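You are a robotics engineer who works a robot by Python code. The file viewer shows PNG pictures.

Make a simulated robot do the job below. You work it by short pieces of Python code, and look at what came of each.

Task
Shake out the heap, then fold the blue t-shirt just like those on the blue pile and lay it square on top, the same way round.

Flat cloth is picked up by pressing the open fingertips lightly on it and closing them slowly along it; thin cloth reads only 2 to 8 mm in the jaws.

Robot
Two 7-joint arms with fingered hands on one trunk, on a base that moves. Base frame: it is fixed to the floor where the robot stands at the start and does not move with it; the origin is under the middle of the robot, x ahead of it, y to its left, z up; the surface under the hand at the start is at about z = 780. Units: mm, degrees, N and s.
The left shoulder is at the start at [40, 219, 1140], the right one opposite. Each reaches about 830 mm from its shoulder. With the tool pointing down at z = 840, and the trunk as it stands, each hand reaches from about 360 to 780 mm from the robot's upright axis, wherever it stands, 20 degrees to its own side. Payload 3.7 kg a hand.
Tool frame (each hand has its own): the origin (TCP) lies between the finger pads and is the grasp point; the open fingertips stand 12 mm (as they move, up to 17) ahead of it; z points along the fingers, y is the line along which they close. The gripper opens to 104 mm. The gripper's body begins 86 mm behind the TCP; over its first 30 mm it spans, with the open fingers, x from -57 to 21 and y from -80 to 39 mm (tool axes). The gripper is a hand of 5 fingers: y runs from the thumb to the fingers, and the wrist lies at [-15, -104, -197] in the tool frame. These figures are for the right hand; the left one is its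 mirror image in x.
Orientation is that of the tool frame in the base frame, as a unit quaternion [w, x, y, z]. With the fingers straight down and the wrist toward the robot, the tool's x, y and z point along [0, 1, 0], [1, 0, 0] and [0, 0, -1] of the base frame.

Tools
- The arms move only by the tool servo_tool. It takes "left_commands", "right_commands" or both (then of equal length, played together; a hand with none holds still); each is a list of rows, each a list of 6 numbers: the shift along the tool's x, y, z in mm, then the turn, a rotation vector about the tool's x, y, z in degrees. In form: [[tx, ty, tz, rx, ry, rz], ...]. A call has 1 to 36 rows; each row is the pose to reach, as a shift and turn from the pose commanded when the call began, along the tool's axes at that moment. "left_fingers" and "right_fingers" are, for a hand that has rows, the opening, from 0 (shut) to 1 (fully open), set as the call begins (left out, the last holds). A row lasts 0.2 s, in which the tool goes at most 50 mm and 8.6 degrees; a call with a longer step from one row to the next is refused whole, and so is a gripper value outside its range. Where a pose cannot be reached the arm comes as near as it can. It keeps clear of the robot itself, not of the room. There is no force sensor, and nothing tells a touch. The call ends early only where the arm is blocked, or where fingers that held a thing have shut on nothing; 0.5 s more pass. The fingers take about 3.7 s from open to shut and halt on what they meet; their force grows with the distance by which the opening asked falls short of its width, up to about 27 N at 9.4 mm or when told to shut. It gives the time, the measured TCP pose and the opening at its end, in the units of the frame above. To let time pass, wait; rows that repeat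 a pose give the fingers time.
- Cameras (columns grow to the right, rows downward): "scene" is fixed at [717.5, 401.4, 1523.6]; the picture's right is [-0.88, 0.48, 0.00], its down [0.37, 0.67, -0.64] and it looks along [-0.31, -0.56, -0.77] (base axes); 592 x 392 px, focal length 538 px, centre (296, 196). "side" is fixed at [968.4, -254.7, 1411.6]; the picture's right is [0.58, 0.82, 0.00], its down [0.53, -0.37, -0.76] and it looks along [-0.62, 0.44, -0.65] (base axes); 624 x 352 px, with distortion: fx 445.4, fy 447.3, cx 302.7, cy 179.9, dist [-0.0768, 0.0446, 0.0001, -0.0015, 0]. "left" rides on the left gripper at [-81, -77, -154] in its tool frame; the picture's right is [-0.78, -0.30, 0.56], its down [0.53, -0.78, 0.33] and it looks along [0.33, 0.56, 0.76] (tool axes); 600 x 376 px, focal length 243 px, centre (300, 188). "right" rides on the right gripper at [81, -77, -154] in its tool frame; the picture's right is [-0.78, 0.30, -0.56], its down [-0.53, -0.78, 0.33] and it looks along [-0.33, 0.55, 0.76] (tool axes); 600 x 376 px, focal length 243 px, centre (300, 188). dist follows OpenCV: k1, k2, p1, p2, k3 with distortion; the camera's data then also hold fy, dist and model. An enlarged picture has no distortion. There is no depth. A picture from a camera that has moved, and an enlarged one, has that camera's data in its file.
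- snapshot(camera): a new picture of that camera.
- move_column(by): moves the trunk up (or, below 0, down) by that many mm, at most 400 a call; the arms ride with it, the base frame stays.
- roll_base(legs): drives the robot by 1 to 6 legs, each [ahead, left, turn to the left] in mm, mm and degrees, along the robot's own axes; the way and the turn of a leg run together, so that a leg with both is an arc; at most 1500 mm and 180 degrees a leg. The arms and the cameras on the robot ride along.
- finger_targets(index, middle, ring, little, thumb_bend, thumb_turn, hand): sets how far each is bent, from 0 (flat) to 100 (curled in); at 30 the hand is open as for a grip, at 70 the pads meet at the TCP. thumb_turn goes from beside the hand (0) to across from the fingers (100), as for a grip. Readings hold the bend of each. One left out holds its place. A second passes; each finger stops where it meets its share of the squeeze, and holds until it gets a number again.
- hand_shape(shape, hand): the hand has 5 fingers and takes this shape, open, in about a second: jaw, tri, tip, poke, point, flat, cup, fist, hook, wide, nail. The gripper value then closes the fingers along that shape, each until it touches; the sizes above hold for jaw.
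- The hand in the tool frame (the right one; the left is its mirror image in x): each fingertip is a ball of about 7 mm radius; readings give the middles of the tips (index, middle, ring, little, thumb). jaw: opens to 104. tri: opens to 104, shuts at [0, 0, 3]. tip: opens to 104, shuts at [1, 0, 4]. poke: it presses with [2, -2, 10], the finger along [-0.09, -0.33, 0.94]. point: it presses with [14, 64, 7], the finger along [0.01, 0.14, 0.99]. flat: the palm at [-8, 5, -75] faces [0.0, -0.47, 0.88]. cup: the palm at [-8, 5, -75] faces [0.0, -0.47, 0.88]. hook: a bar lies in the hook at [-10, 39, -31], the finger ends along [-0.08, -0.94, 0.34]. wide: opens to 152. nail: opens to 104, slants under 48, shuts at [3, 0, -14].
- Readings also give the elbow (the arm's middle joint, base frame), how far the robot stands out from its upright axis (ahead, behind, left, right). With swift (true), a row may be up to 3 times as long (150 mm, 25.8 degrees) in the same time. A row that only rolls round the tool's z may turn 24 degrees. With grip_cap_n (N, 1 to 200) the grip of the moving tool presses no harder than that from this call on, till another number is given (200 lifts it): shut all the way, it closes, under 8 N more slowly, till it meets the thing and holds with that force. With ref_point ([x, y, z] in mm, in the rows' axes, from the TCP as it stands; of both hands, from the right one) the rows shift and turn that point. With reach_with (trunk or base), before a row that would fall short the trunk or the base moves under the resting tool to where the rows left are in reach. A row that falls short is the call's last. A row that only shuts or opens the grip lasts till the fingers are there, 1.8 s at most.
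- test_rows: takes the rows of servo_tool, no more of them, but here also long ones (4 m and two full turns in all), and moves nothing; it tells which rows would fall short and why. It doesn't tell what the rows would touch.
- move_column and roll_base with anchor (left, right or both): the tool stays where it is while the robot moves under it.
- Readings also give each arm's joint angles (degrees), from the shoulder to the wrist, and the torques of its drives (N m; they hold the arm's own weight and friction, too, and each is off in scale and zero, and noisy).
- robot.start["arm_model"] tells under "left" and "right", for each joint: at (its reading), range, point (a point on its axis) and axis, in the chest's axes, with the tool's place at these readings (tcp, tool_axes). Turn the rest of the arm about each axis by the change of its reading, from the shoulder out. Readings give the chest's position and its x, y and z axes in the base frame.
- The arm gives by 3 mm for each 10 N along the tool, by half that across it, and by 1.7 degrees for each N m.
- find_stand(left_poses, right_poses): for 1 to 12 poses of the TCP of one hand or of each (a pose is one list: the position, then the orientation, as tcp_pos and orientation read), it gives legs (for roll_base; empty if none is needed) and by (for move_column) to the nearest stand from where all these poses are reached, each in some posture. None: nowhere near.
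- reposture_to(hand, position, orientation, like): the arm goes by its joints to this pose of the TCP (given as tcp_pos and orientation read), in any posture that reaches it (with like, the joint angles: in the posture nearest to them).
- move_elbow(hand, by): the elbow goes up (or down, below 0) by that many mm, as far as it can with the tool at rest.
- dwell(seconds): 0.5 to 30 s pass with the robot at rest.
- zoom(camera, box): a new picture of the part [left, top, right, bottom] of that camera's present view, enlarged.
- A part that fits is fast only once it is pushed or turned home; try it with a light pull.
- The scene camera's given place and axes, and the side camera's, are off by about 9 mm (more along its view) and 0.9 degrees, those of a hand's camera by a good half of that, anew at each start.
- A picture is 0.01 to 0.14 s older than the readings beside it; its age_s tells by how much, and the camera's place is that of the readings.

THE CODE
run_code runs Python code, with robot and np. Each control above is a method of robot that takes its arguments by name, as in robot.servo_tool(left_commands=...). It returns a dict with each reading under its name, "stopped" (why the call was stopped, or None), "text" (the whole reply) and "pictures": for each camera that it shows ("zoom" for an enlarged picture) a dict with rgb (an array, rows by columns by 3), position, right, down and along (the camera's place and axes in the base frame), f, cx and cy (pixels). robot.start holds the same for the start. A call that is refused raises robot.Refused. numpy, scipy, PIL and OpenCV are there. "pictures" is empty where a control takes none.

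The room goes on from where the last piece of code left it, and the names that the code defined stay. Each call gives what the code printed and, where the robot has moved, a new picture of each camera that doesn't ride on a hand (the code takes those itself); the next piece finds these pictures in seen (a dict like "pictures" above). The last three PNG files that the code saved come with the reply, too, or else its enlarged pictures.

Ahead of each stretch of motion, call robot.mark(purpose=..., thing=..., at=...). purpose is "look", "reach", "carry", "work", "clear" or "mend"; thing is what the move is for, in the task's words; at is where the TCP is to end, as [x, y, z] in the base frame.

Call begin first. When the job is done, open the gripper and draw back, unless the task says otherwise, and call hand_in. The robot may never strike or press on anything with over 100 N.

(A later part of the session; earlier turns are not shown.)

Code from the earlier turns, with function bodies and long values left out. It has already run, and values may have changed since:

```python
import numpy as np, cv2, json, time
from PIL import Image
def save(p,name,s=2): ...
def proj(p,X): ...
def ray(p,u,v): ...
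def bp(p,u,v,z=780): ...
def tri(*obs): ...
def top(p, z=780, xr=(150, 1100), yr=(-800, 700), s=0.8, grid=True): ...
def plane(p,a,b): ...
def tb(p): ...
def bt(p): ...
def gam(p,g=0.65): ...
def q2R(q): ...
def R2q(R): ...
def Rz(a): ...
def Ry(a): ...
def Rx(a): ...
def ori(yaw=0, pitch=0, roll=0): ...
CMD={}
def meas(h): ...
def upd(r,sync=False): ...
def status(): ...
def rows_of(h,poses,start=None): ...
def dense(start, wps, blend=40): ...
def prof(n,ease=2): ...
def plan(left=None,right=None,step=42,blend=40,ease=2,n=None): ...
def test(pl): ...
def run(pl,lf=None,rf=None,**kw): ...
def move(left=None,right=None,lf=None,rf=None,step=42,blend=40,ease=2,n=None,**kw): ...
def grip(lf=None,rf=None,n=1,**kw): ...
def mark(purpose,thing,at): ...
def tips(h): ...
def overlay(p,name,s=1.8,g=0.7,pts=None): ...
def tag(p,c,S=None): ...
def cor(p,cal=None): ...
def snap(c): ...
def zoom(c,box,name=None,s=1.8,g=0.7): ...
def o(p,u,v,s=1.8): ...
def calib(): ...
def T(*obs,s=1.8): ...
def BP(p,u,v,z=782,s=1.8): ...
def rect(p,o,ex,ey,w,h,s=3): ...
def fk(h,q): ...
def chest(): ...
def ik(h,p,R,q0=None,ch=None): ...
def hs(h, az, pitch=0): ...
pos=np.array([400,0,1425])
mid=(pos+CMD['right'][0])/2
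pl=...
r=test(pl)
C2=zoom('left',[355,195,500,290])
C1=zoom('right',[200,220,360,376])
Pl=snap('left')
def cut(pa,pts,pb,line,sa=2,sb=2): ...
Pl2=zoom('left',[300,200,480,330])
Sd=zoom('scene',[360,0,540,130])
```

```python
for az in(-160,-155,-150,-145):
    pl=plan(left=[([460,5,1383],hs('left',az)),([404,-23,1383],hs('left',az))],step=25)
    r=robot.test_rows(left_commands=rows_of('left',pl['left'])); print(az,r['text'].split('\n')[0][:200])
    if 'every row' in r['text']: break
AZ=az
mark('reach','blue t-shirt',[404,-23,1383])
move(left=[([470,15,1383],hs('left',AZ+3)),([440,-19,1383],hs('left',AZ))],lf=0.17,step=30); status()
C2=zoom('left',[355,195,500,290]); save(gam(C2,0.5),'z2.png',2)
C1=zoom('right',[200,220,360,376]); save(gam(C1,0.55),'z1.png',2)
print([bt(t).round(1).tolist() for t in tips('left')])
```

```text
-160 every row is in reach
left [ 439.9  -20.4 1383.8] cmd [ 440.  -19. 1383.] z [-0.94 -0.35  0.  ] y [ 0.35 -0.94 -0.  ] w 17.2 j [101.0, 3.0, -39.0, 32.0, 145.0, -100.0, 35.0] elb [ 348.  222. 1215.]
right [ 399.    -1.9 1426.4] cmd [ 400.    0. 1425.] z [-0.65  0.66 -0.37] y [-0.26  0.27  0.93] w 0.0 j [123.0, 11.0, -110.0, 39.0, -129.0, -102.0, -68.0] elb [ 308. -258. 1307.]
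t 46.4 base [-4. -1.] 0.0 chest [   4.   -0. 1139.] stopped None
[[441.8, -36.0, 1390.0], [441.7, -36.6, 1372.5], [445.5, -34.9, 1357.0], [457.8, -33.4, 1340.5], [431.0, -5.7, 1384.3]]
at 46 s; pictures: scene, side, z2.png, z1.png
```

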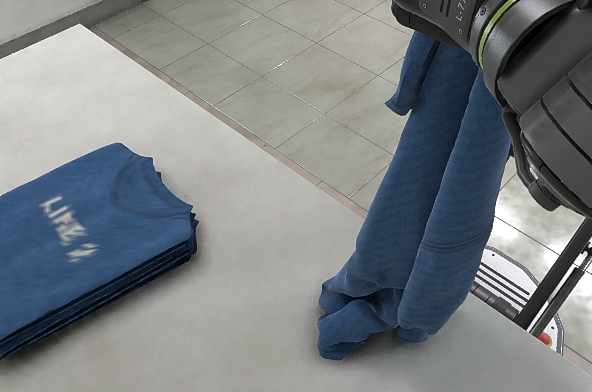

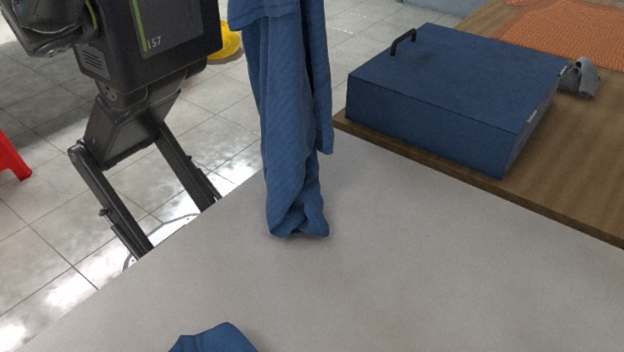

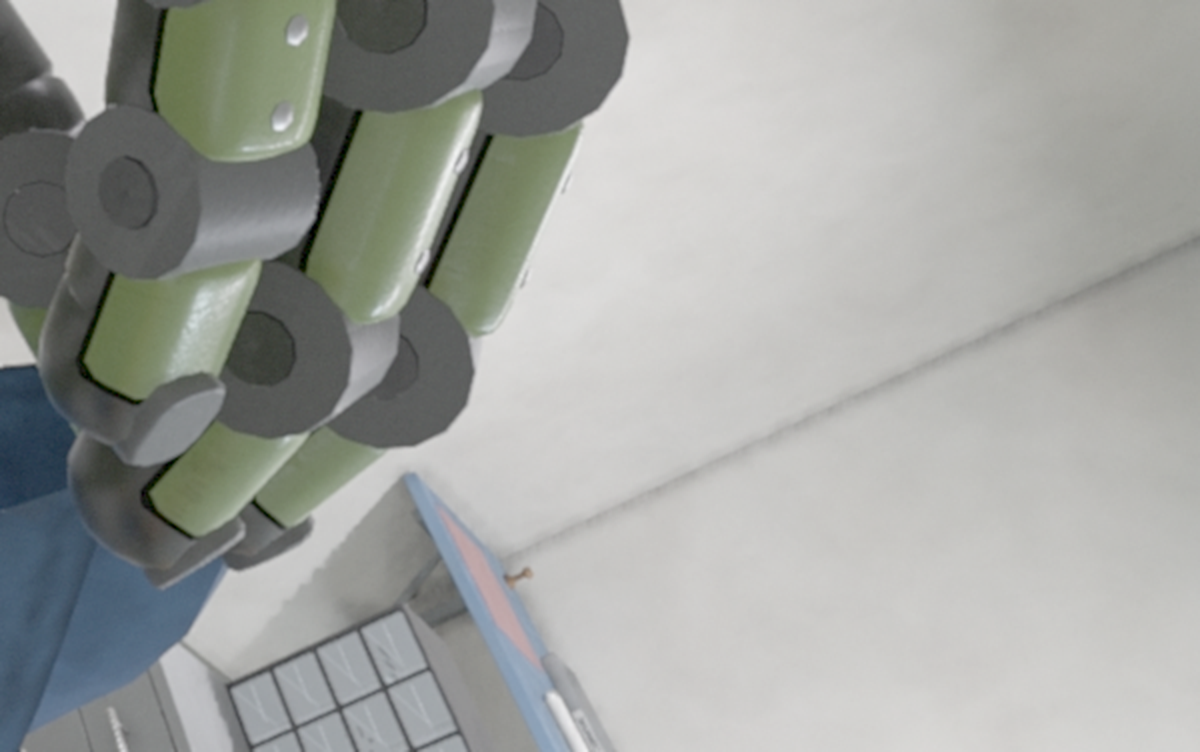

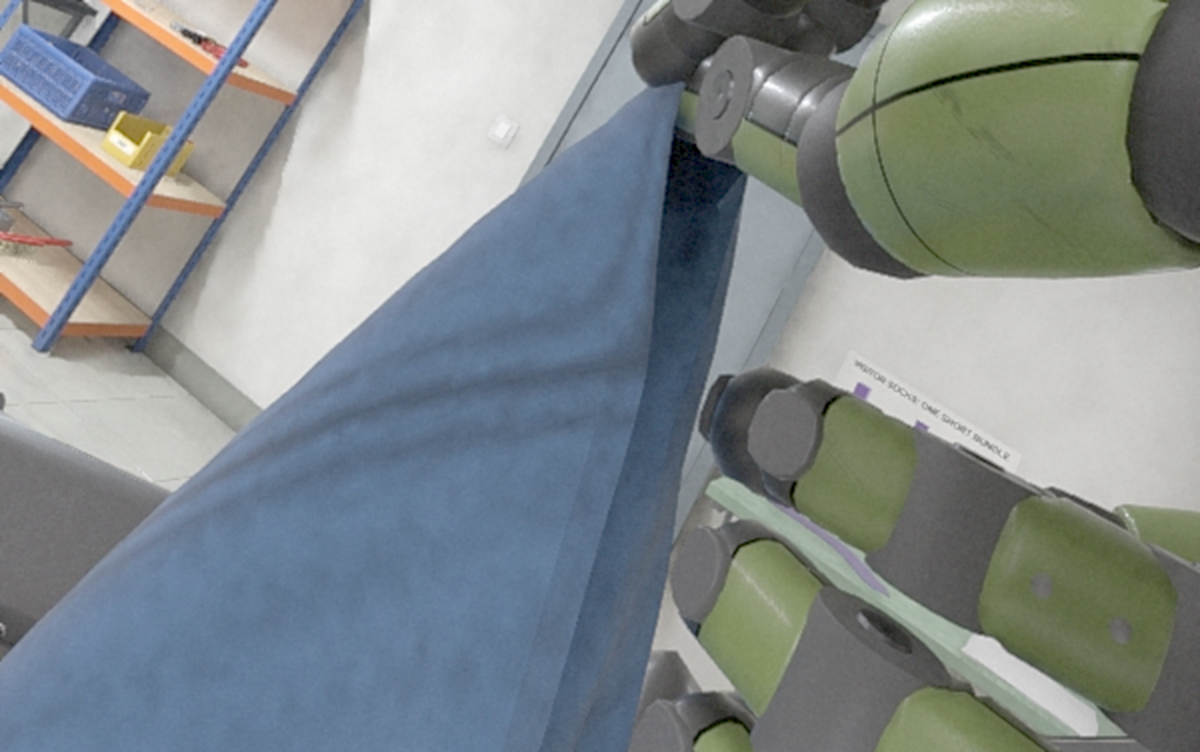

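```python
C2=zoom('left',[280,190,440,300]); 
im=cv2.resize(gam(C2,0.5),None,fx=2,fy=2,interpolation=cv2.INTER_CUBIC)
for X,c in[([415.8,-18,1387.9],(255,0,0)),([420.5,-21.7,1374.8],(255,0,0)),([415,-8,1384],(0,255,0)),([400,-11,1384],(0,255,0))]+[(bt(t),(255,255,0)) for t in tips('left')]:
    uv=proj(C2,tb(X))*2; cv2.circle(im,(int(uv[0]),int(uv[1])),4,c,-1)
Image.fromarray(im).save('z2.png')
print(proj(C1,tips('left'))*2)
```

```text
[[ 809.86293748  475.88305994]
 [ 729.75538686  639.36673892]
 [ 692.6334869   813.88637337]
 [ 720.86364777 1082.34412962]
 [ 757.48195479  450.55262922]]
at 46 s; pictures: z2.png
```

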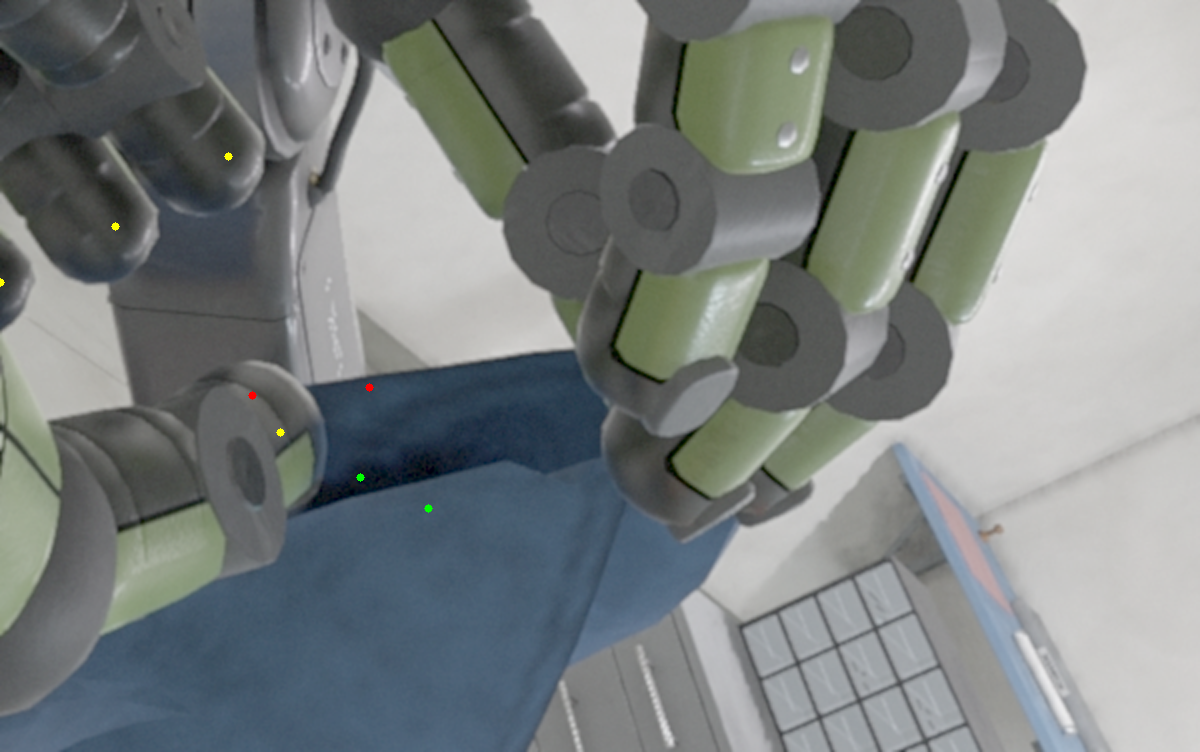

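```python
move(left=[([404,-26,1384],hs('left',AZ))],step=14)
C2=zoom('left',[280,190,440,300]); save(gam(C2,0.5),'z2.png',1.6)
grip(lf=0.0); status()
C2=zoom('left',[280,190,440,300]); save(gam(C2,0.5),'z3.png',1.6)
C1=zoom('right',[200,220,360,376]); save(gam(C1,0.55),'z1.png',1.6)
```

```text
left [ 403.4  -27.  1384.7] cmd [ 404.  -26. 1384.] z [-0.94 -0.34  0.  ] y [ 0.34 -0.94 -0.  ] w 0.0 j [95.0, 7.0, -38.0, 52.0, 145.0, -90.0, 43.0] elb [ 353.  249. 1182.]
right [ 398.8   -1.9 1426.1] cmd [ 400.    0. 1425.] z [-0.65  0.66 -0.37] y [-0.26  0.27  0.93] w 0.0 j [123.0, 11.0, -110.0, 39.0, -129.0, -102.0, -68.0] elb [ 308. -258. 1307.]
t 49.8 base [-4. -1.] 0.0 chest [   4.    0. 1139.] stopped None
at 50 s; pictures: scene, side, z2.png, z3.png, z1.png
```

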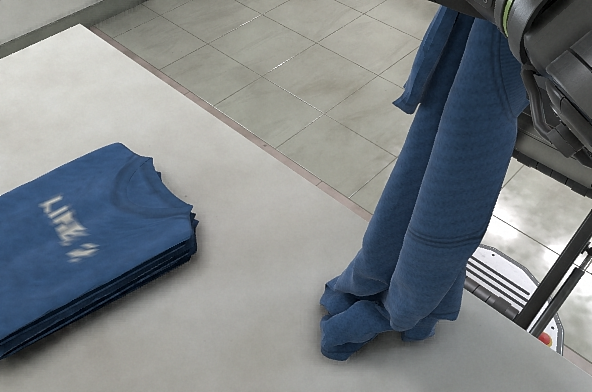

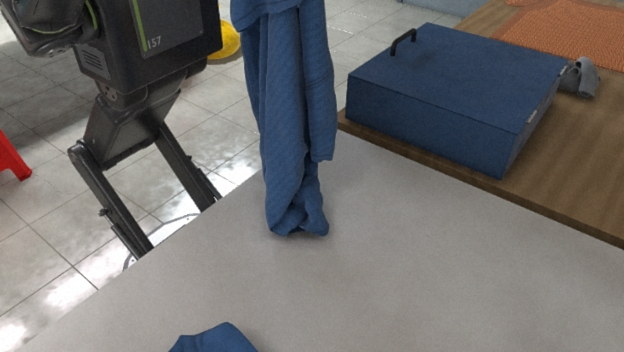

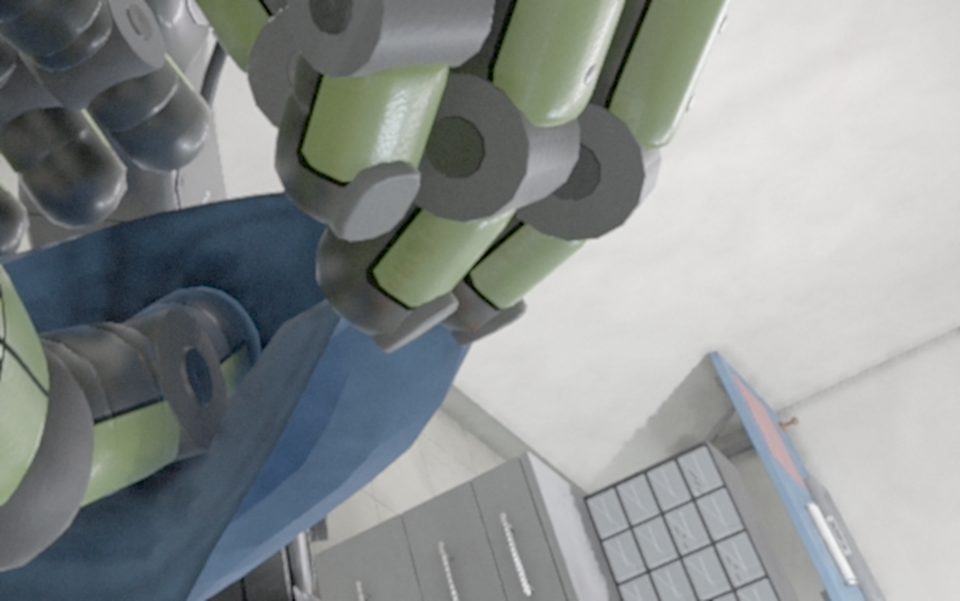

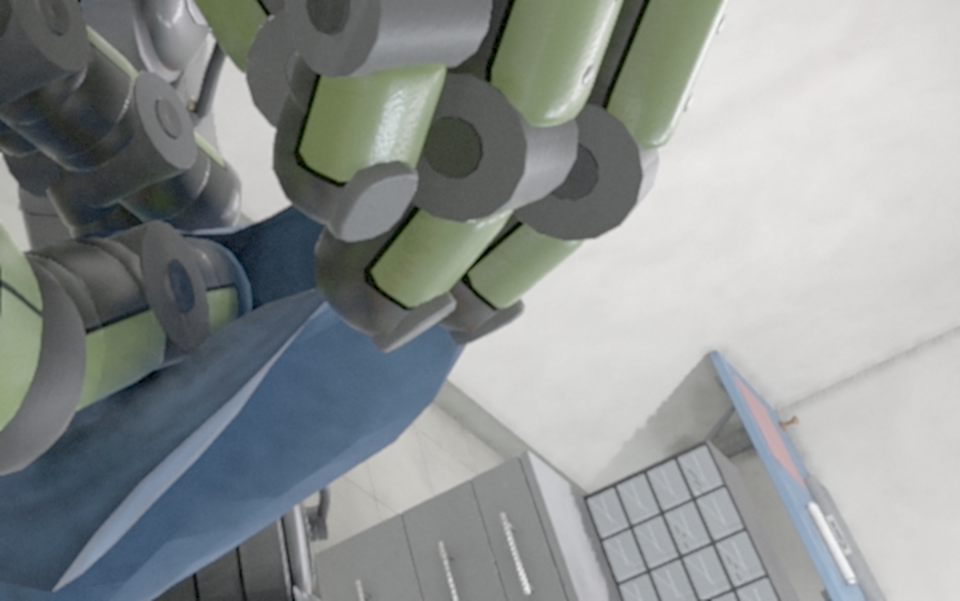

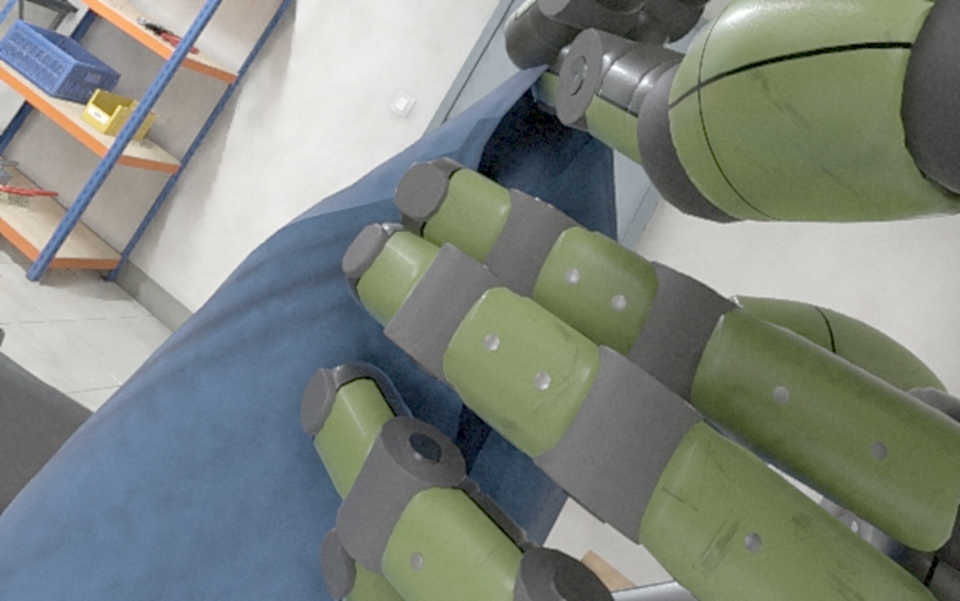

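```python
p,R=CMD['right']
plR=[(p-R[:,2]*60+[0,0,15],R),([440,-200,1380],ori(90,70)),([400,-290,1200],hs('right',50))]
plL=[(CMD['left'][0]+[0,5,0],CMD['left'][1]),([420,0,1400],hs('left',-145)),([470,10,1490],hs('left',-110))]
pl=plan(left=plL,right=plR,blend=60); r=test(pl)
```

```text
24 rows: right hand would fall short: row 2, 3, 23, 24 (row 2: the arm is stretched; short by 10.0 mm and 0.0 degrees; the last pose is in reach with the trunk moved by -50.0 mm; with reach_with the robot looks for a place from which the rows are in reach)
left fingertips at the last pose, as now bent (base frame): [[449.0, 141.0, 1497.0], [450.0, 140.0, 1485.0], [446.0, 144.0, 1464.0], [449.0, 157.0, 1449.0], [437.0, 142.0, 1492.0]]
right fingertips at the last pose, as now bent (base frame): [[468.0, -159.0, 1207.0], [472.0, -160.0, 1190.0], [466.0, -162.0, 1173.0], [462.0, -174.0, 1159.0], [465.0, -159.0, 1199.0]]
at 51 s; pictures: scene, side
```

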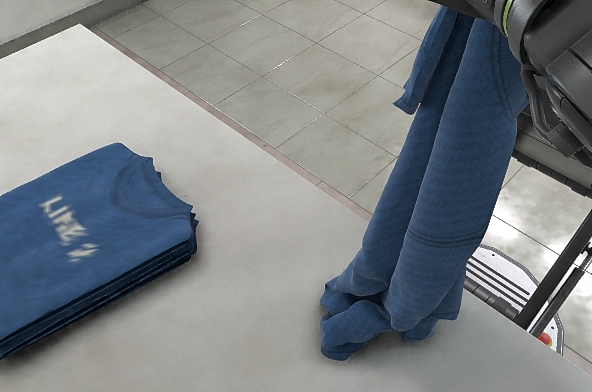

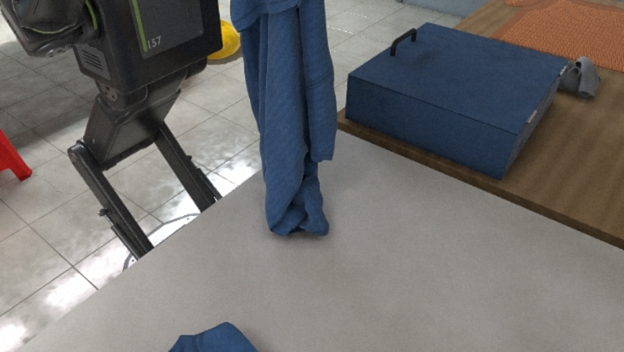

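```python
p,R=CMD['right']
for end,az in(([380,-280,1200],50),([380,-260,1150],55),([400,-270,1120],65),([380,-280,1200],70)):
    plR=[([405,-60,1445],ori(128,70)),([400,-200,1400],ori(90,72)),(end,hs('right',az))]
    plL=[(CMD['left'][0]+[0,5,0],CMD['left'][1]),([420,0,1400],hs('left',-145)),([470,10,1490],hs('left',-110))]
    pl=plan(left=plL,right=plR,blend=60); r=robot.test_rows(**{h+'_commands':rows_of(h,v) for h,v in pl.items()}); print(end,az,r['text'].split('\n')[0][:250])
    q=None
    for pp,RR in pl['right']: q,e,J=ik('right',pp,RR,q)
    print(q.round(),e)
print(r.keys())
```

```text
[380, -280, 1200] 50 right hand would fall short: row 20, 21, 22, 23 (row 20: joint 4 at its end (1 is at the shoulder); short by 5.0 mm and 2.0 degrees; the last pose is in reach with the trunk moved by -100.0 mm; with reach_with the robot looks for a place from which t
[  73.  117.  -64.  141. -151.    9.  -16.] 30.6968963859593
[380, -260, 1150] 55 right hand would fall short: row 20, 21, 22, 23 (row 20: joint 4 at its end (1 is at the shoulder); short by 6.0 mm and 2.0 degrees; the last pose is in reach with the trunk moved by -150.0 mm; with reach_with the robot looks for a place from which t
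[ 100.  113.  -99.  141. -153.    6.  -29.] 31.448823199059245
[400, -270, 1120] 65 every row is in reach
[ 105.  111. -110.  137. -157.   -0.  -30.] 0.0011368351604403358
[380, -280, 1200] 70 every row is in reach
[  68.  116.  -64.  134. -160.  -13.  -10.] 0.0011258156413942505
dict_keys(['stopped', 'text', 'every row is in reach', 'left fingertips at the last pose, as now bent (base frame)', 'right fingertips at the last pose, as now bent (base frame)', 'pictures'])
at 51 s; pictures: scene, side
```

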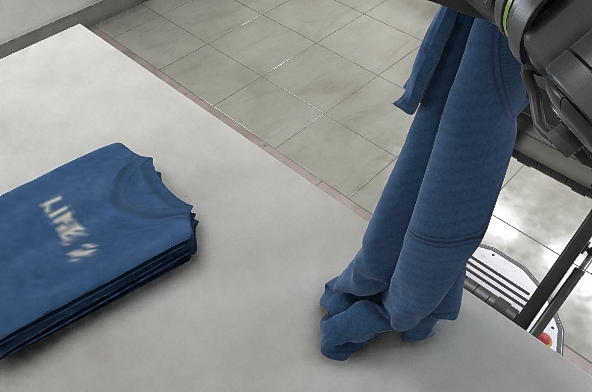

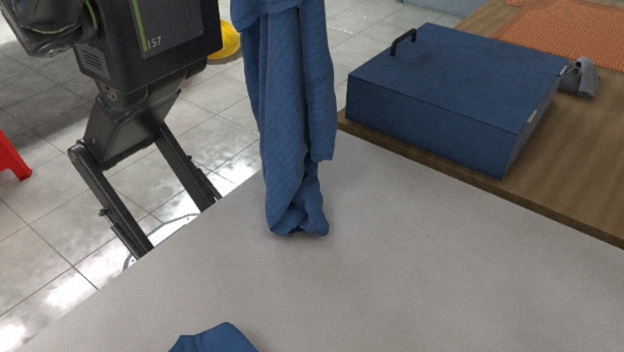

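```python
plR=[([405,-60,1445],ori(128,70)),([410,-200,1400],ori(90,72)),([430,-230,1100],hs('right',72))]
plL=[(CMD['left'][0]+[0,5,0],CMD['left'][1]),([420,0,1400],hs('left',-145)),([480,20,1490],hs('left',-110))]
pl=plan(left=plL,right=plR,blend=60); r=test(pl)
if 'every row' in r['text']:
    mark('reach','blue t-shirt',[450,-60,1060])
    grip(rf=0.16)
    run(pl,rf=0.25); status()
    time.sleep(2)
    Pr=snap('right'); save(np.rot90(gam(Pr,0.7),-1),'z3.png',1.8)
    Pl=snap('left'); save(gam(Pl,0.7),'z2.png',1.8)
```

```text
22 rows: every row is in reach
left fingertips at the last pose, as now bent (base frame): [[456.0, 153.0, 1497.0], [457.0, 152.0, 1485.0], [453.0, 156.0, 1464.0], [455.0, 169.0, 1449.0], [444.0, 154.0, 1492.0]]
right fingertips at the last pose, as now bent (base frame): [[478.0, -93.0, 1107.0], [482.0, -92.0, 1090.0], [477.0, -96.0, 1073.0], [479.0, -109.0, 1059.0], [475.0, -94.0, 1099.0]]
left [ 478.4   17.6 1491. ] cmd [ 480.   20. 1490.] z [-0.34 -0.94 -0.  ] y [ 0.94 -0.34 -0.  ] w 0.0 j [108.0, 27.0, -47.0, 68.0, 120.0, -58.0, 71.0] elb [ 309.  353. 1244.]
right [ 428.9 -231.4 1100.8] cmd [ 430. -230. 1100.] z [0.3  0.95 0.  ] y [ 0.95 -0.3  -0.  ] w 27.0 j [126.0, 101.0, -135.0, 132.0, -125.0, -3.0, -66.0] elb [  15. -533. 1103.]
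t 58.3 base [-4. -1.] 0.0 chest [ 2.00e+00 -1.00e+00  1.14e+03] stopped None
at 60 s; pictures: scene, side, z3.png, z2.png
```

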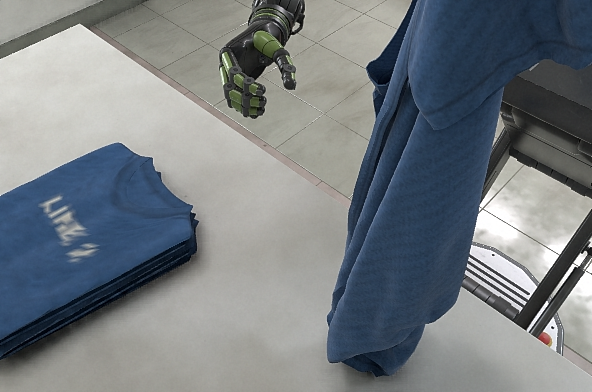

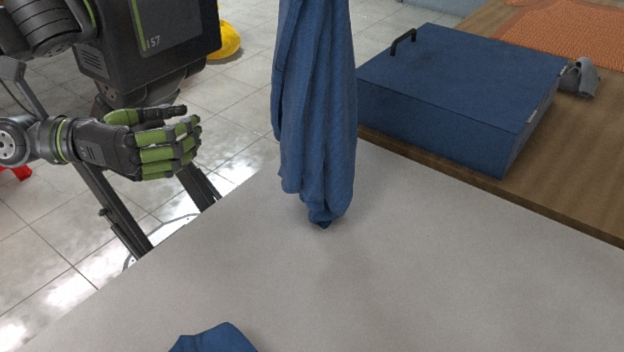

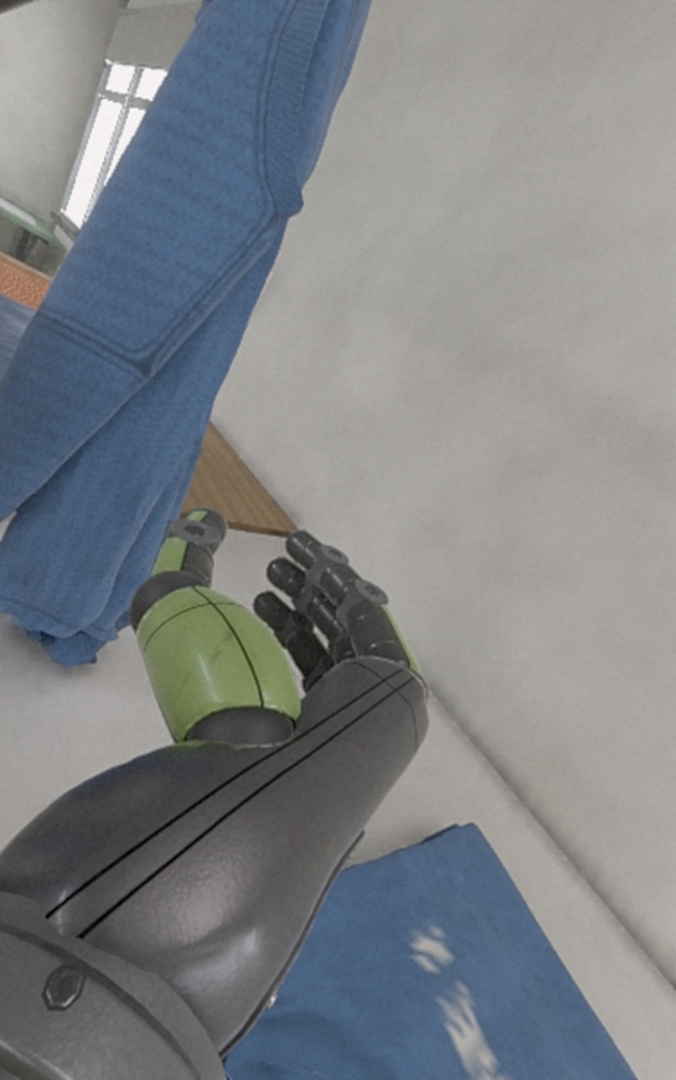

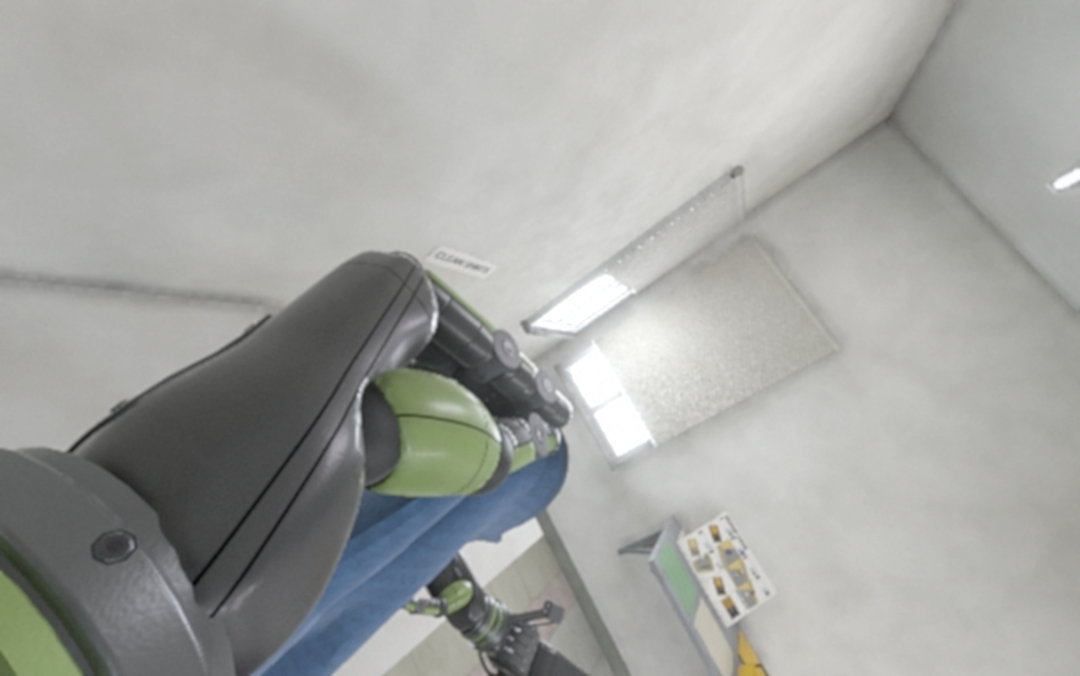

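```python
D1=zoom('right',[60,210,260,376]); save(gam(D1,0.7),'z1.png',1.8)
D2=zoom('side',[240,0,380,200],'z2.png',2.2,0.6)
D3=zoom('scene',[320,30,440,250],'z3.png',2.2,0.6)
print(bt(cor(D1)['position']))
```

```text
[ 309.96477649 -349.47691597 1182.49790997]
at 60 s; pictures: z1.png, z2.png, z3.png
```

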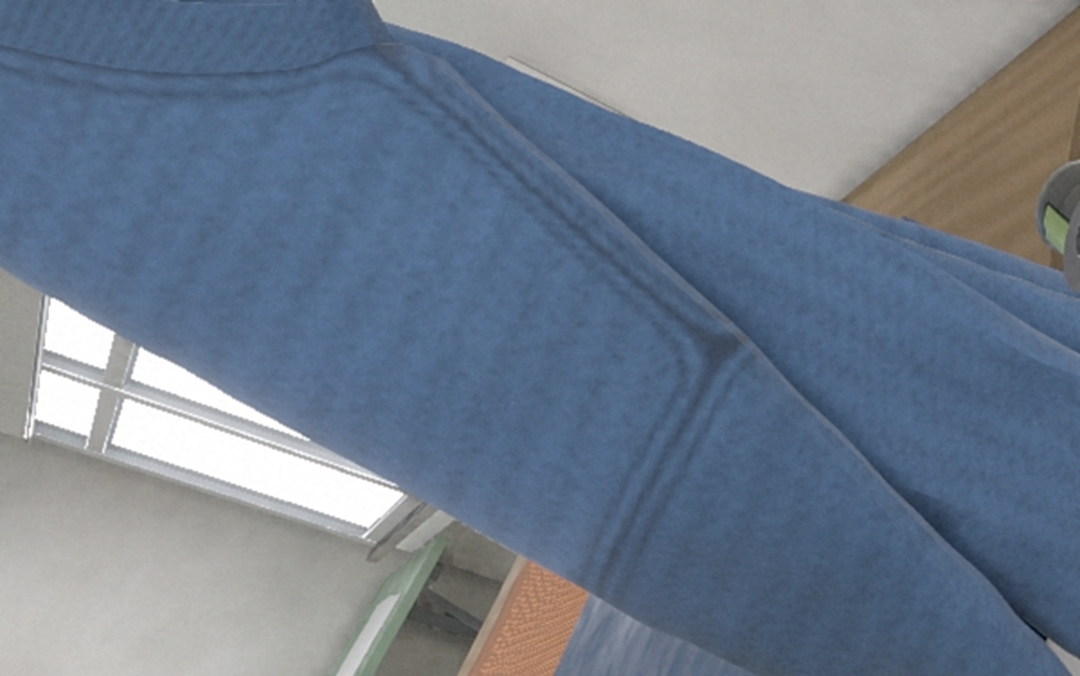

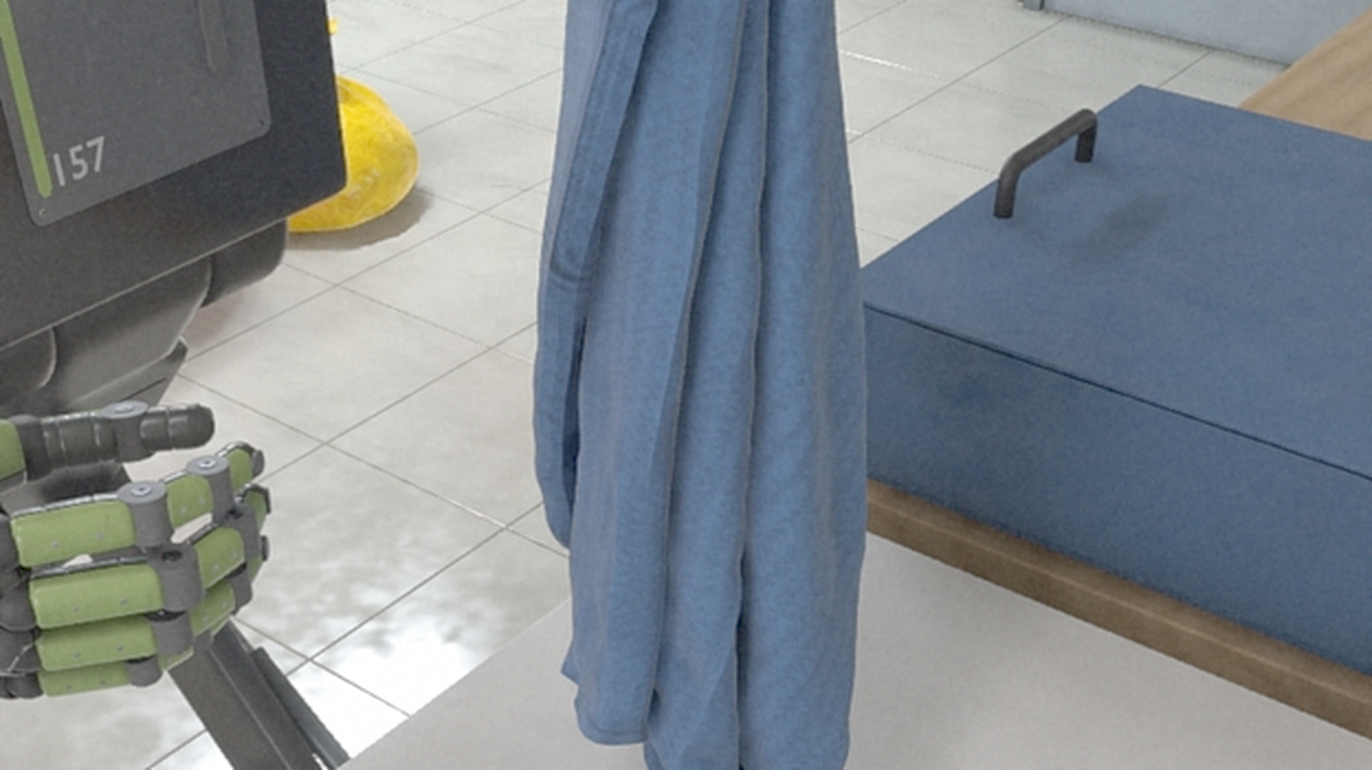

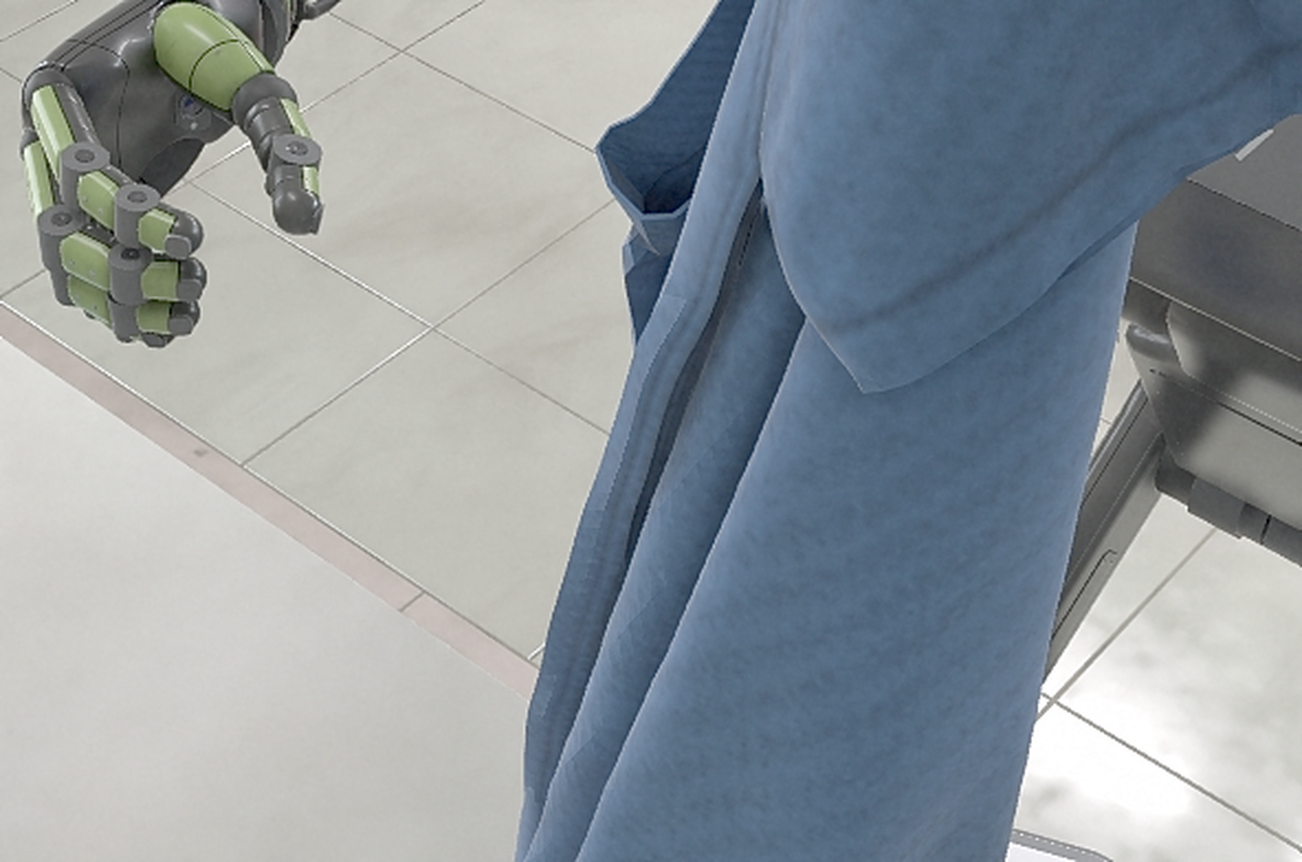

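```python
def T2(*obs):
    X,e=tri(*[(cor(p),u/s,v/s) for p,u,v,s in obs]); print(bt(X).round(1),[x.tolist() for x in e]); return bt(X)
J=T2((D1,730,335,1.8),(D2,586,274,2.2))
cut(D1,[(600,205),(730,335),(830,425),(900,495)],D2,[(610,170),(583,320)],1.8,2.2)
print('seam'); cut(D1,[(690,400),(660,470),(610,590)],D2,[(552,180),(538,300)],1.8,2.2)
T2((D1,700,385,1.8),(D2,555,270,2.2))
D4=zoom('side',[255,40,325,110],'z2.png',1.8,0.6)
```

```text
[ 442.5  -46.7 1101.3] [[3.5, 0.0], [-0.0, -2.0]]
[ 459.5  -48.8 1154.1] [613. 153.]
[ 443.3  -43.2 1102.1] [593. 265.]
[ 432.   -40.7 1061.8] [579. 344.]
[ 422.5  -37.5 1031.3] [569. 398.]
seam
[ 421.4  -47.1 1106.4] [545. 243.]
[ 408.   -31.  1102.3] [546. 230.]
[ 385.1   -3.5 1094.9] [548. 210.]
[ 427.3  -48.1 1101.6] [[8.7, -0.2], [-0.2, -4.8]]
at 60 s; pictures: z2.png
```

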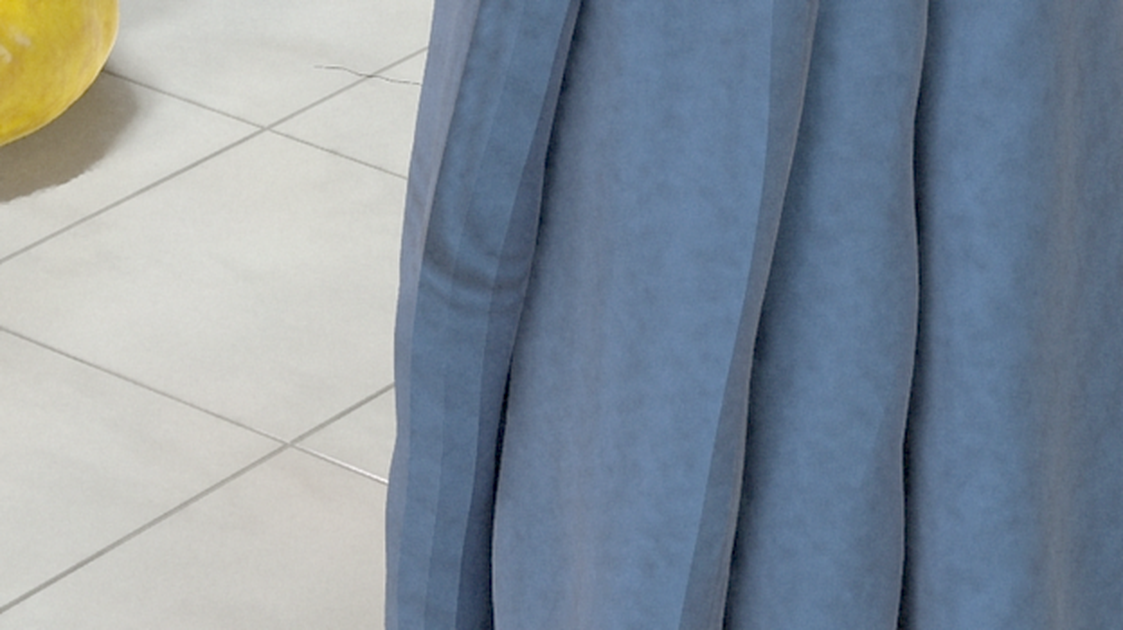

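```python
AZR=122; d=np.array([np.cos(np.radians(AZR)),np.sin(np.radians(AZR)),0])
G=np.array([428.5,-39.5,1097])
pl=plan(right=[(G-d*90,hs('right',AZR-8)),(G-d*42,hs('right',AZR))],step=38); r=test(pl)
if 'every row' in r['text']:
    mark('reach','blue t-shirt',G)
    run(pl,rf=0.22); status()
    D1=zoom('right',[160,190,340,320]); save(gam(D1,0.6),'z1.png',1.8)
    D2=zoom('side',[240,30,360,130],'z2.png',1.8,0.6)
    print([bt(t).round(1).tolist() for t in tips('right')])
```

```text
10 rows: every row is in reach
right fingertips at the last pose, as now bent (base frame): [[463.0, 76.0, 1104.0], [463.0, 76.0, 1087.0], [466.0, 74.0, 1070.0], [476.0, 67.0, 1055.0], [436.0, 44.0, 1098.0]]
left [ 478.8   18.7 1491.2] cmd [ 480.   20. 1490.] z [-0.34 -0.94 -0.  ] y [ 0.94 -0.34 -0.  ] w 0.0 j [108.0, 28.0, -47.0, 68.0, 120.0, -58.0, 71.0] elb [ 308.  353. 1244.]
right [ 450.   -76.6 1097.7] cmd [ 450.8  -75.1 1097. ] z [-0.53  0.85 -0.  ] y [0.85 0.53 0.  ] w 23.2 j [103.0, 54.0, -119.0, 97.0, -156.0, -48.0, -26.0] elb [ 240. -464. 1177.]
t 62.3 base [-4. -1.] 0.0 chest [ 3.00e+00 -1.00e+00  1.14e+03] stopped None
[[464.2, -63.4, 1103.7], [464.1, -63.2, 1087.6], [466.7, -66.3, 1068.9], [474.0, -75.9, 1055.1], [432.1, -84.2, 1097.2]]
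at 63 s; pictures: scene, side, z1.png, z2.png
```

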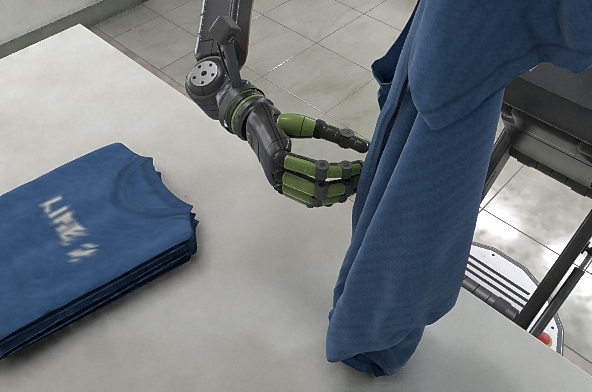

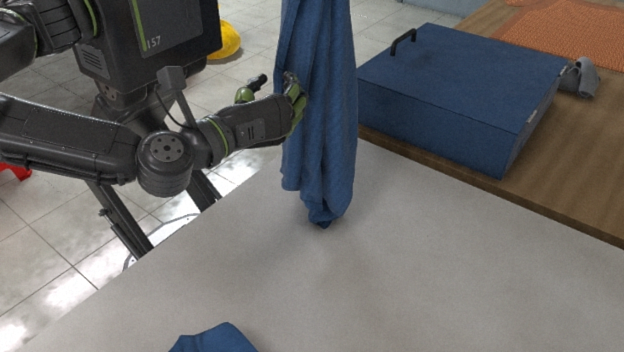

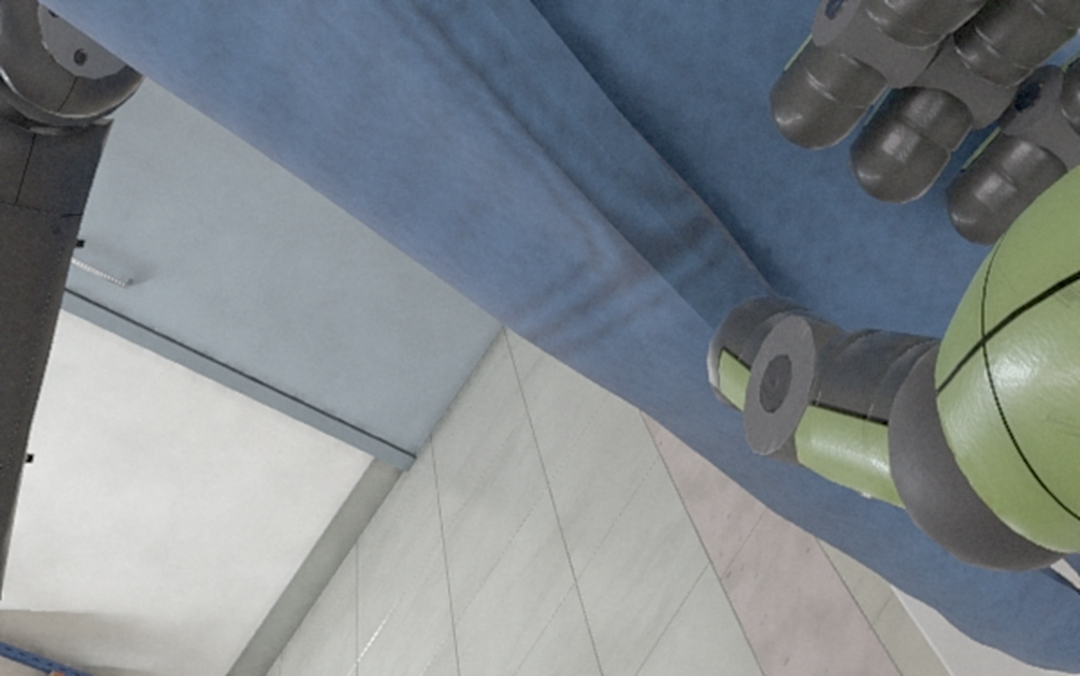

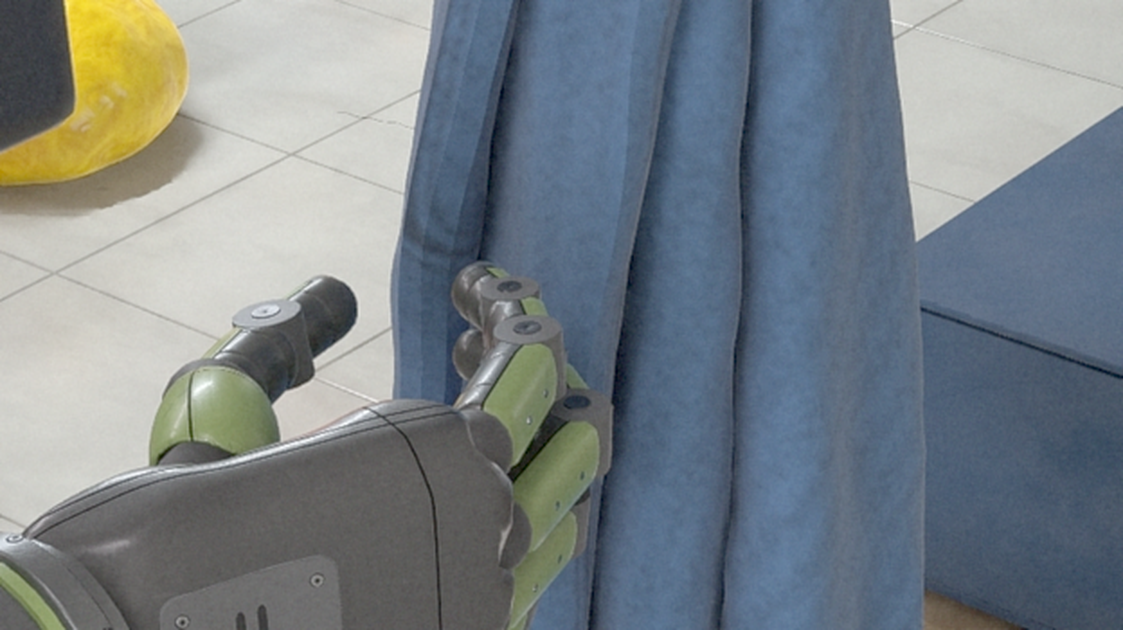

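```python
T2((D1,645,265,1.8),(D2,415,252,1.8));T2((D1,700,228,1.8),(D2,470,262,1.8))
G=np.array([428,-41,1097])
move(right=[(G,hs('right',AZR))],step=15)
D1=zoom('right',[200,190,380,320]); save(gam(D1,0.6),'z1.png',1.6)
grip(rf=0); status()
D1=zoom('right',[200,190,380,320]); save(gam(D1,0.6),'z2.png',1.6)
D2=zoom('side',[240,30,360,130],'z3.png',1.6,0.6)
```

```text
[ 428.3  -48.4 1101.4] [[14.9, 3.3], [-1.2, -10.2]]
[ 435.5  -35.5 1093.6] [[7.6, 2.1], [-0.3, -5.6]]
left [ 479.    18.9 1491. ] cmd [ 480.   20. 1490.] z [-0.34 -0.94 -0.  ] y [ 0.94 -0.34 -0.  ] w 0.0 j [108.0, 27.0, -47.0, 68.0, 120.0, -58.0, 71.0] elb [ 308.  353. 1244.]
right [ 426.9  -41.8 1098.3] cmd [ 428.  -41. 1097.] z [-0.53  0.85  0.  ] y [ 0.85  0.53 -0.  ] w 0.0 j [105.0, 53.0, -120.0, 104.0, -151.0, -40.0, -31.0] elb [ 245. -459. 1182.]
t 66.3 base [-4. -1.] 0.0 chest [   3.   -0. 1140.] stopped None
at 67 s; pictures: scene, side, z1.png, z2.png, z3.png
```

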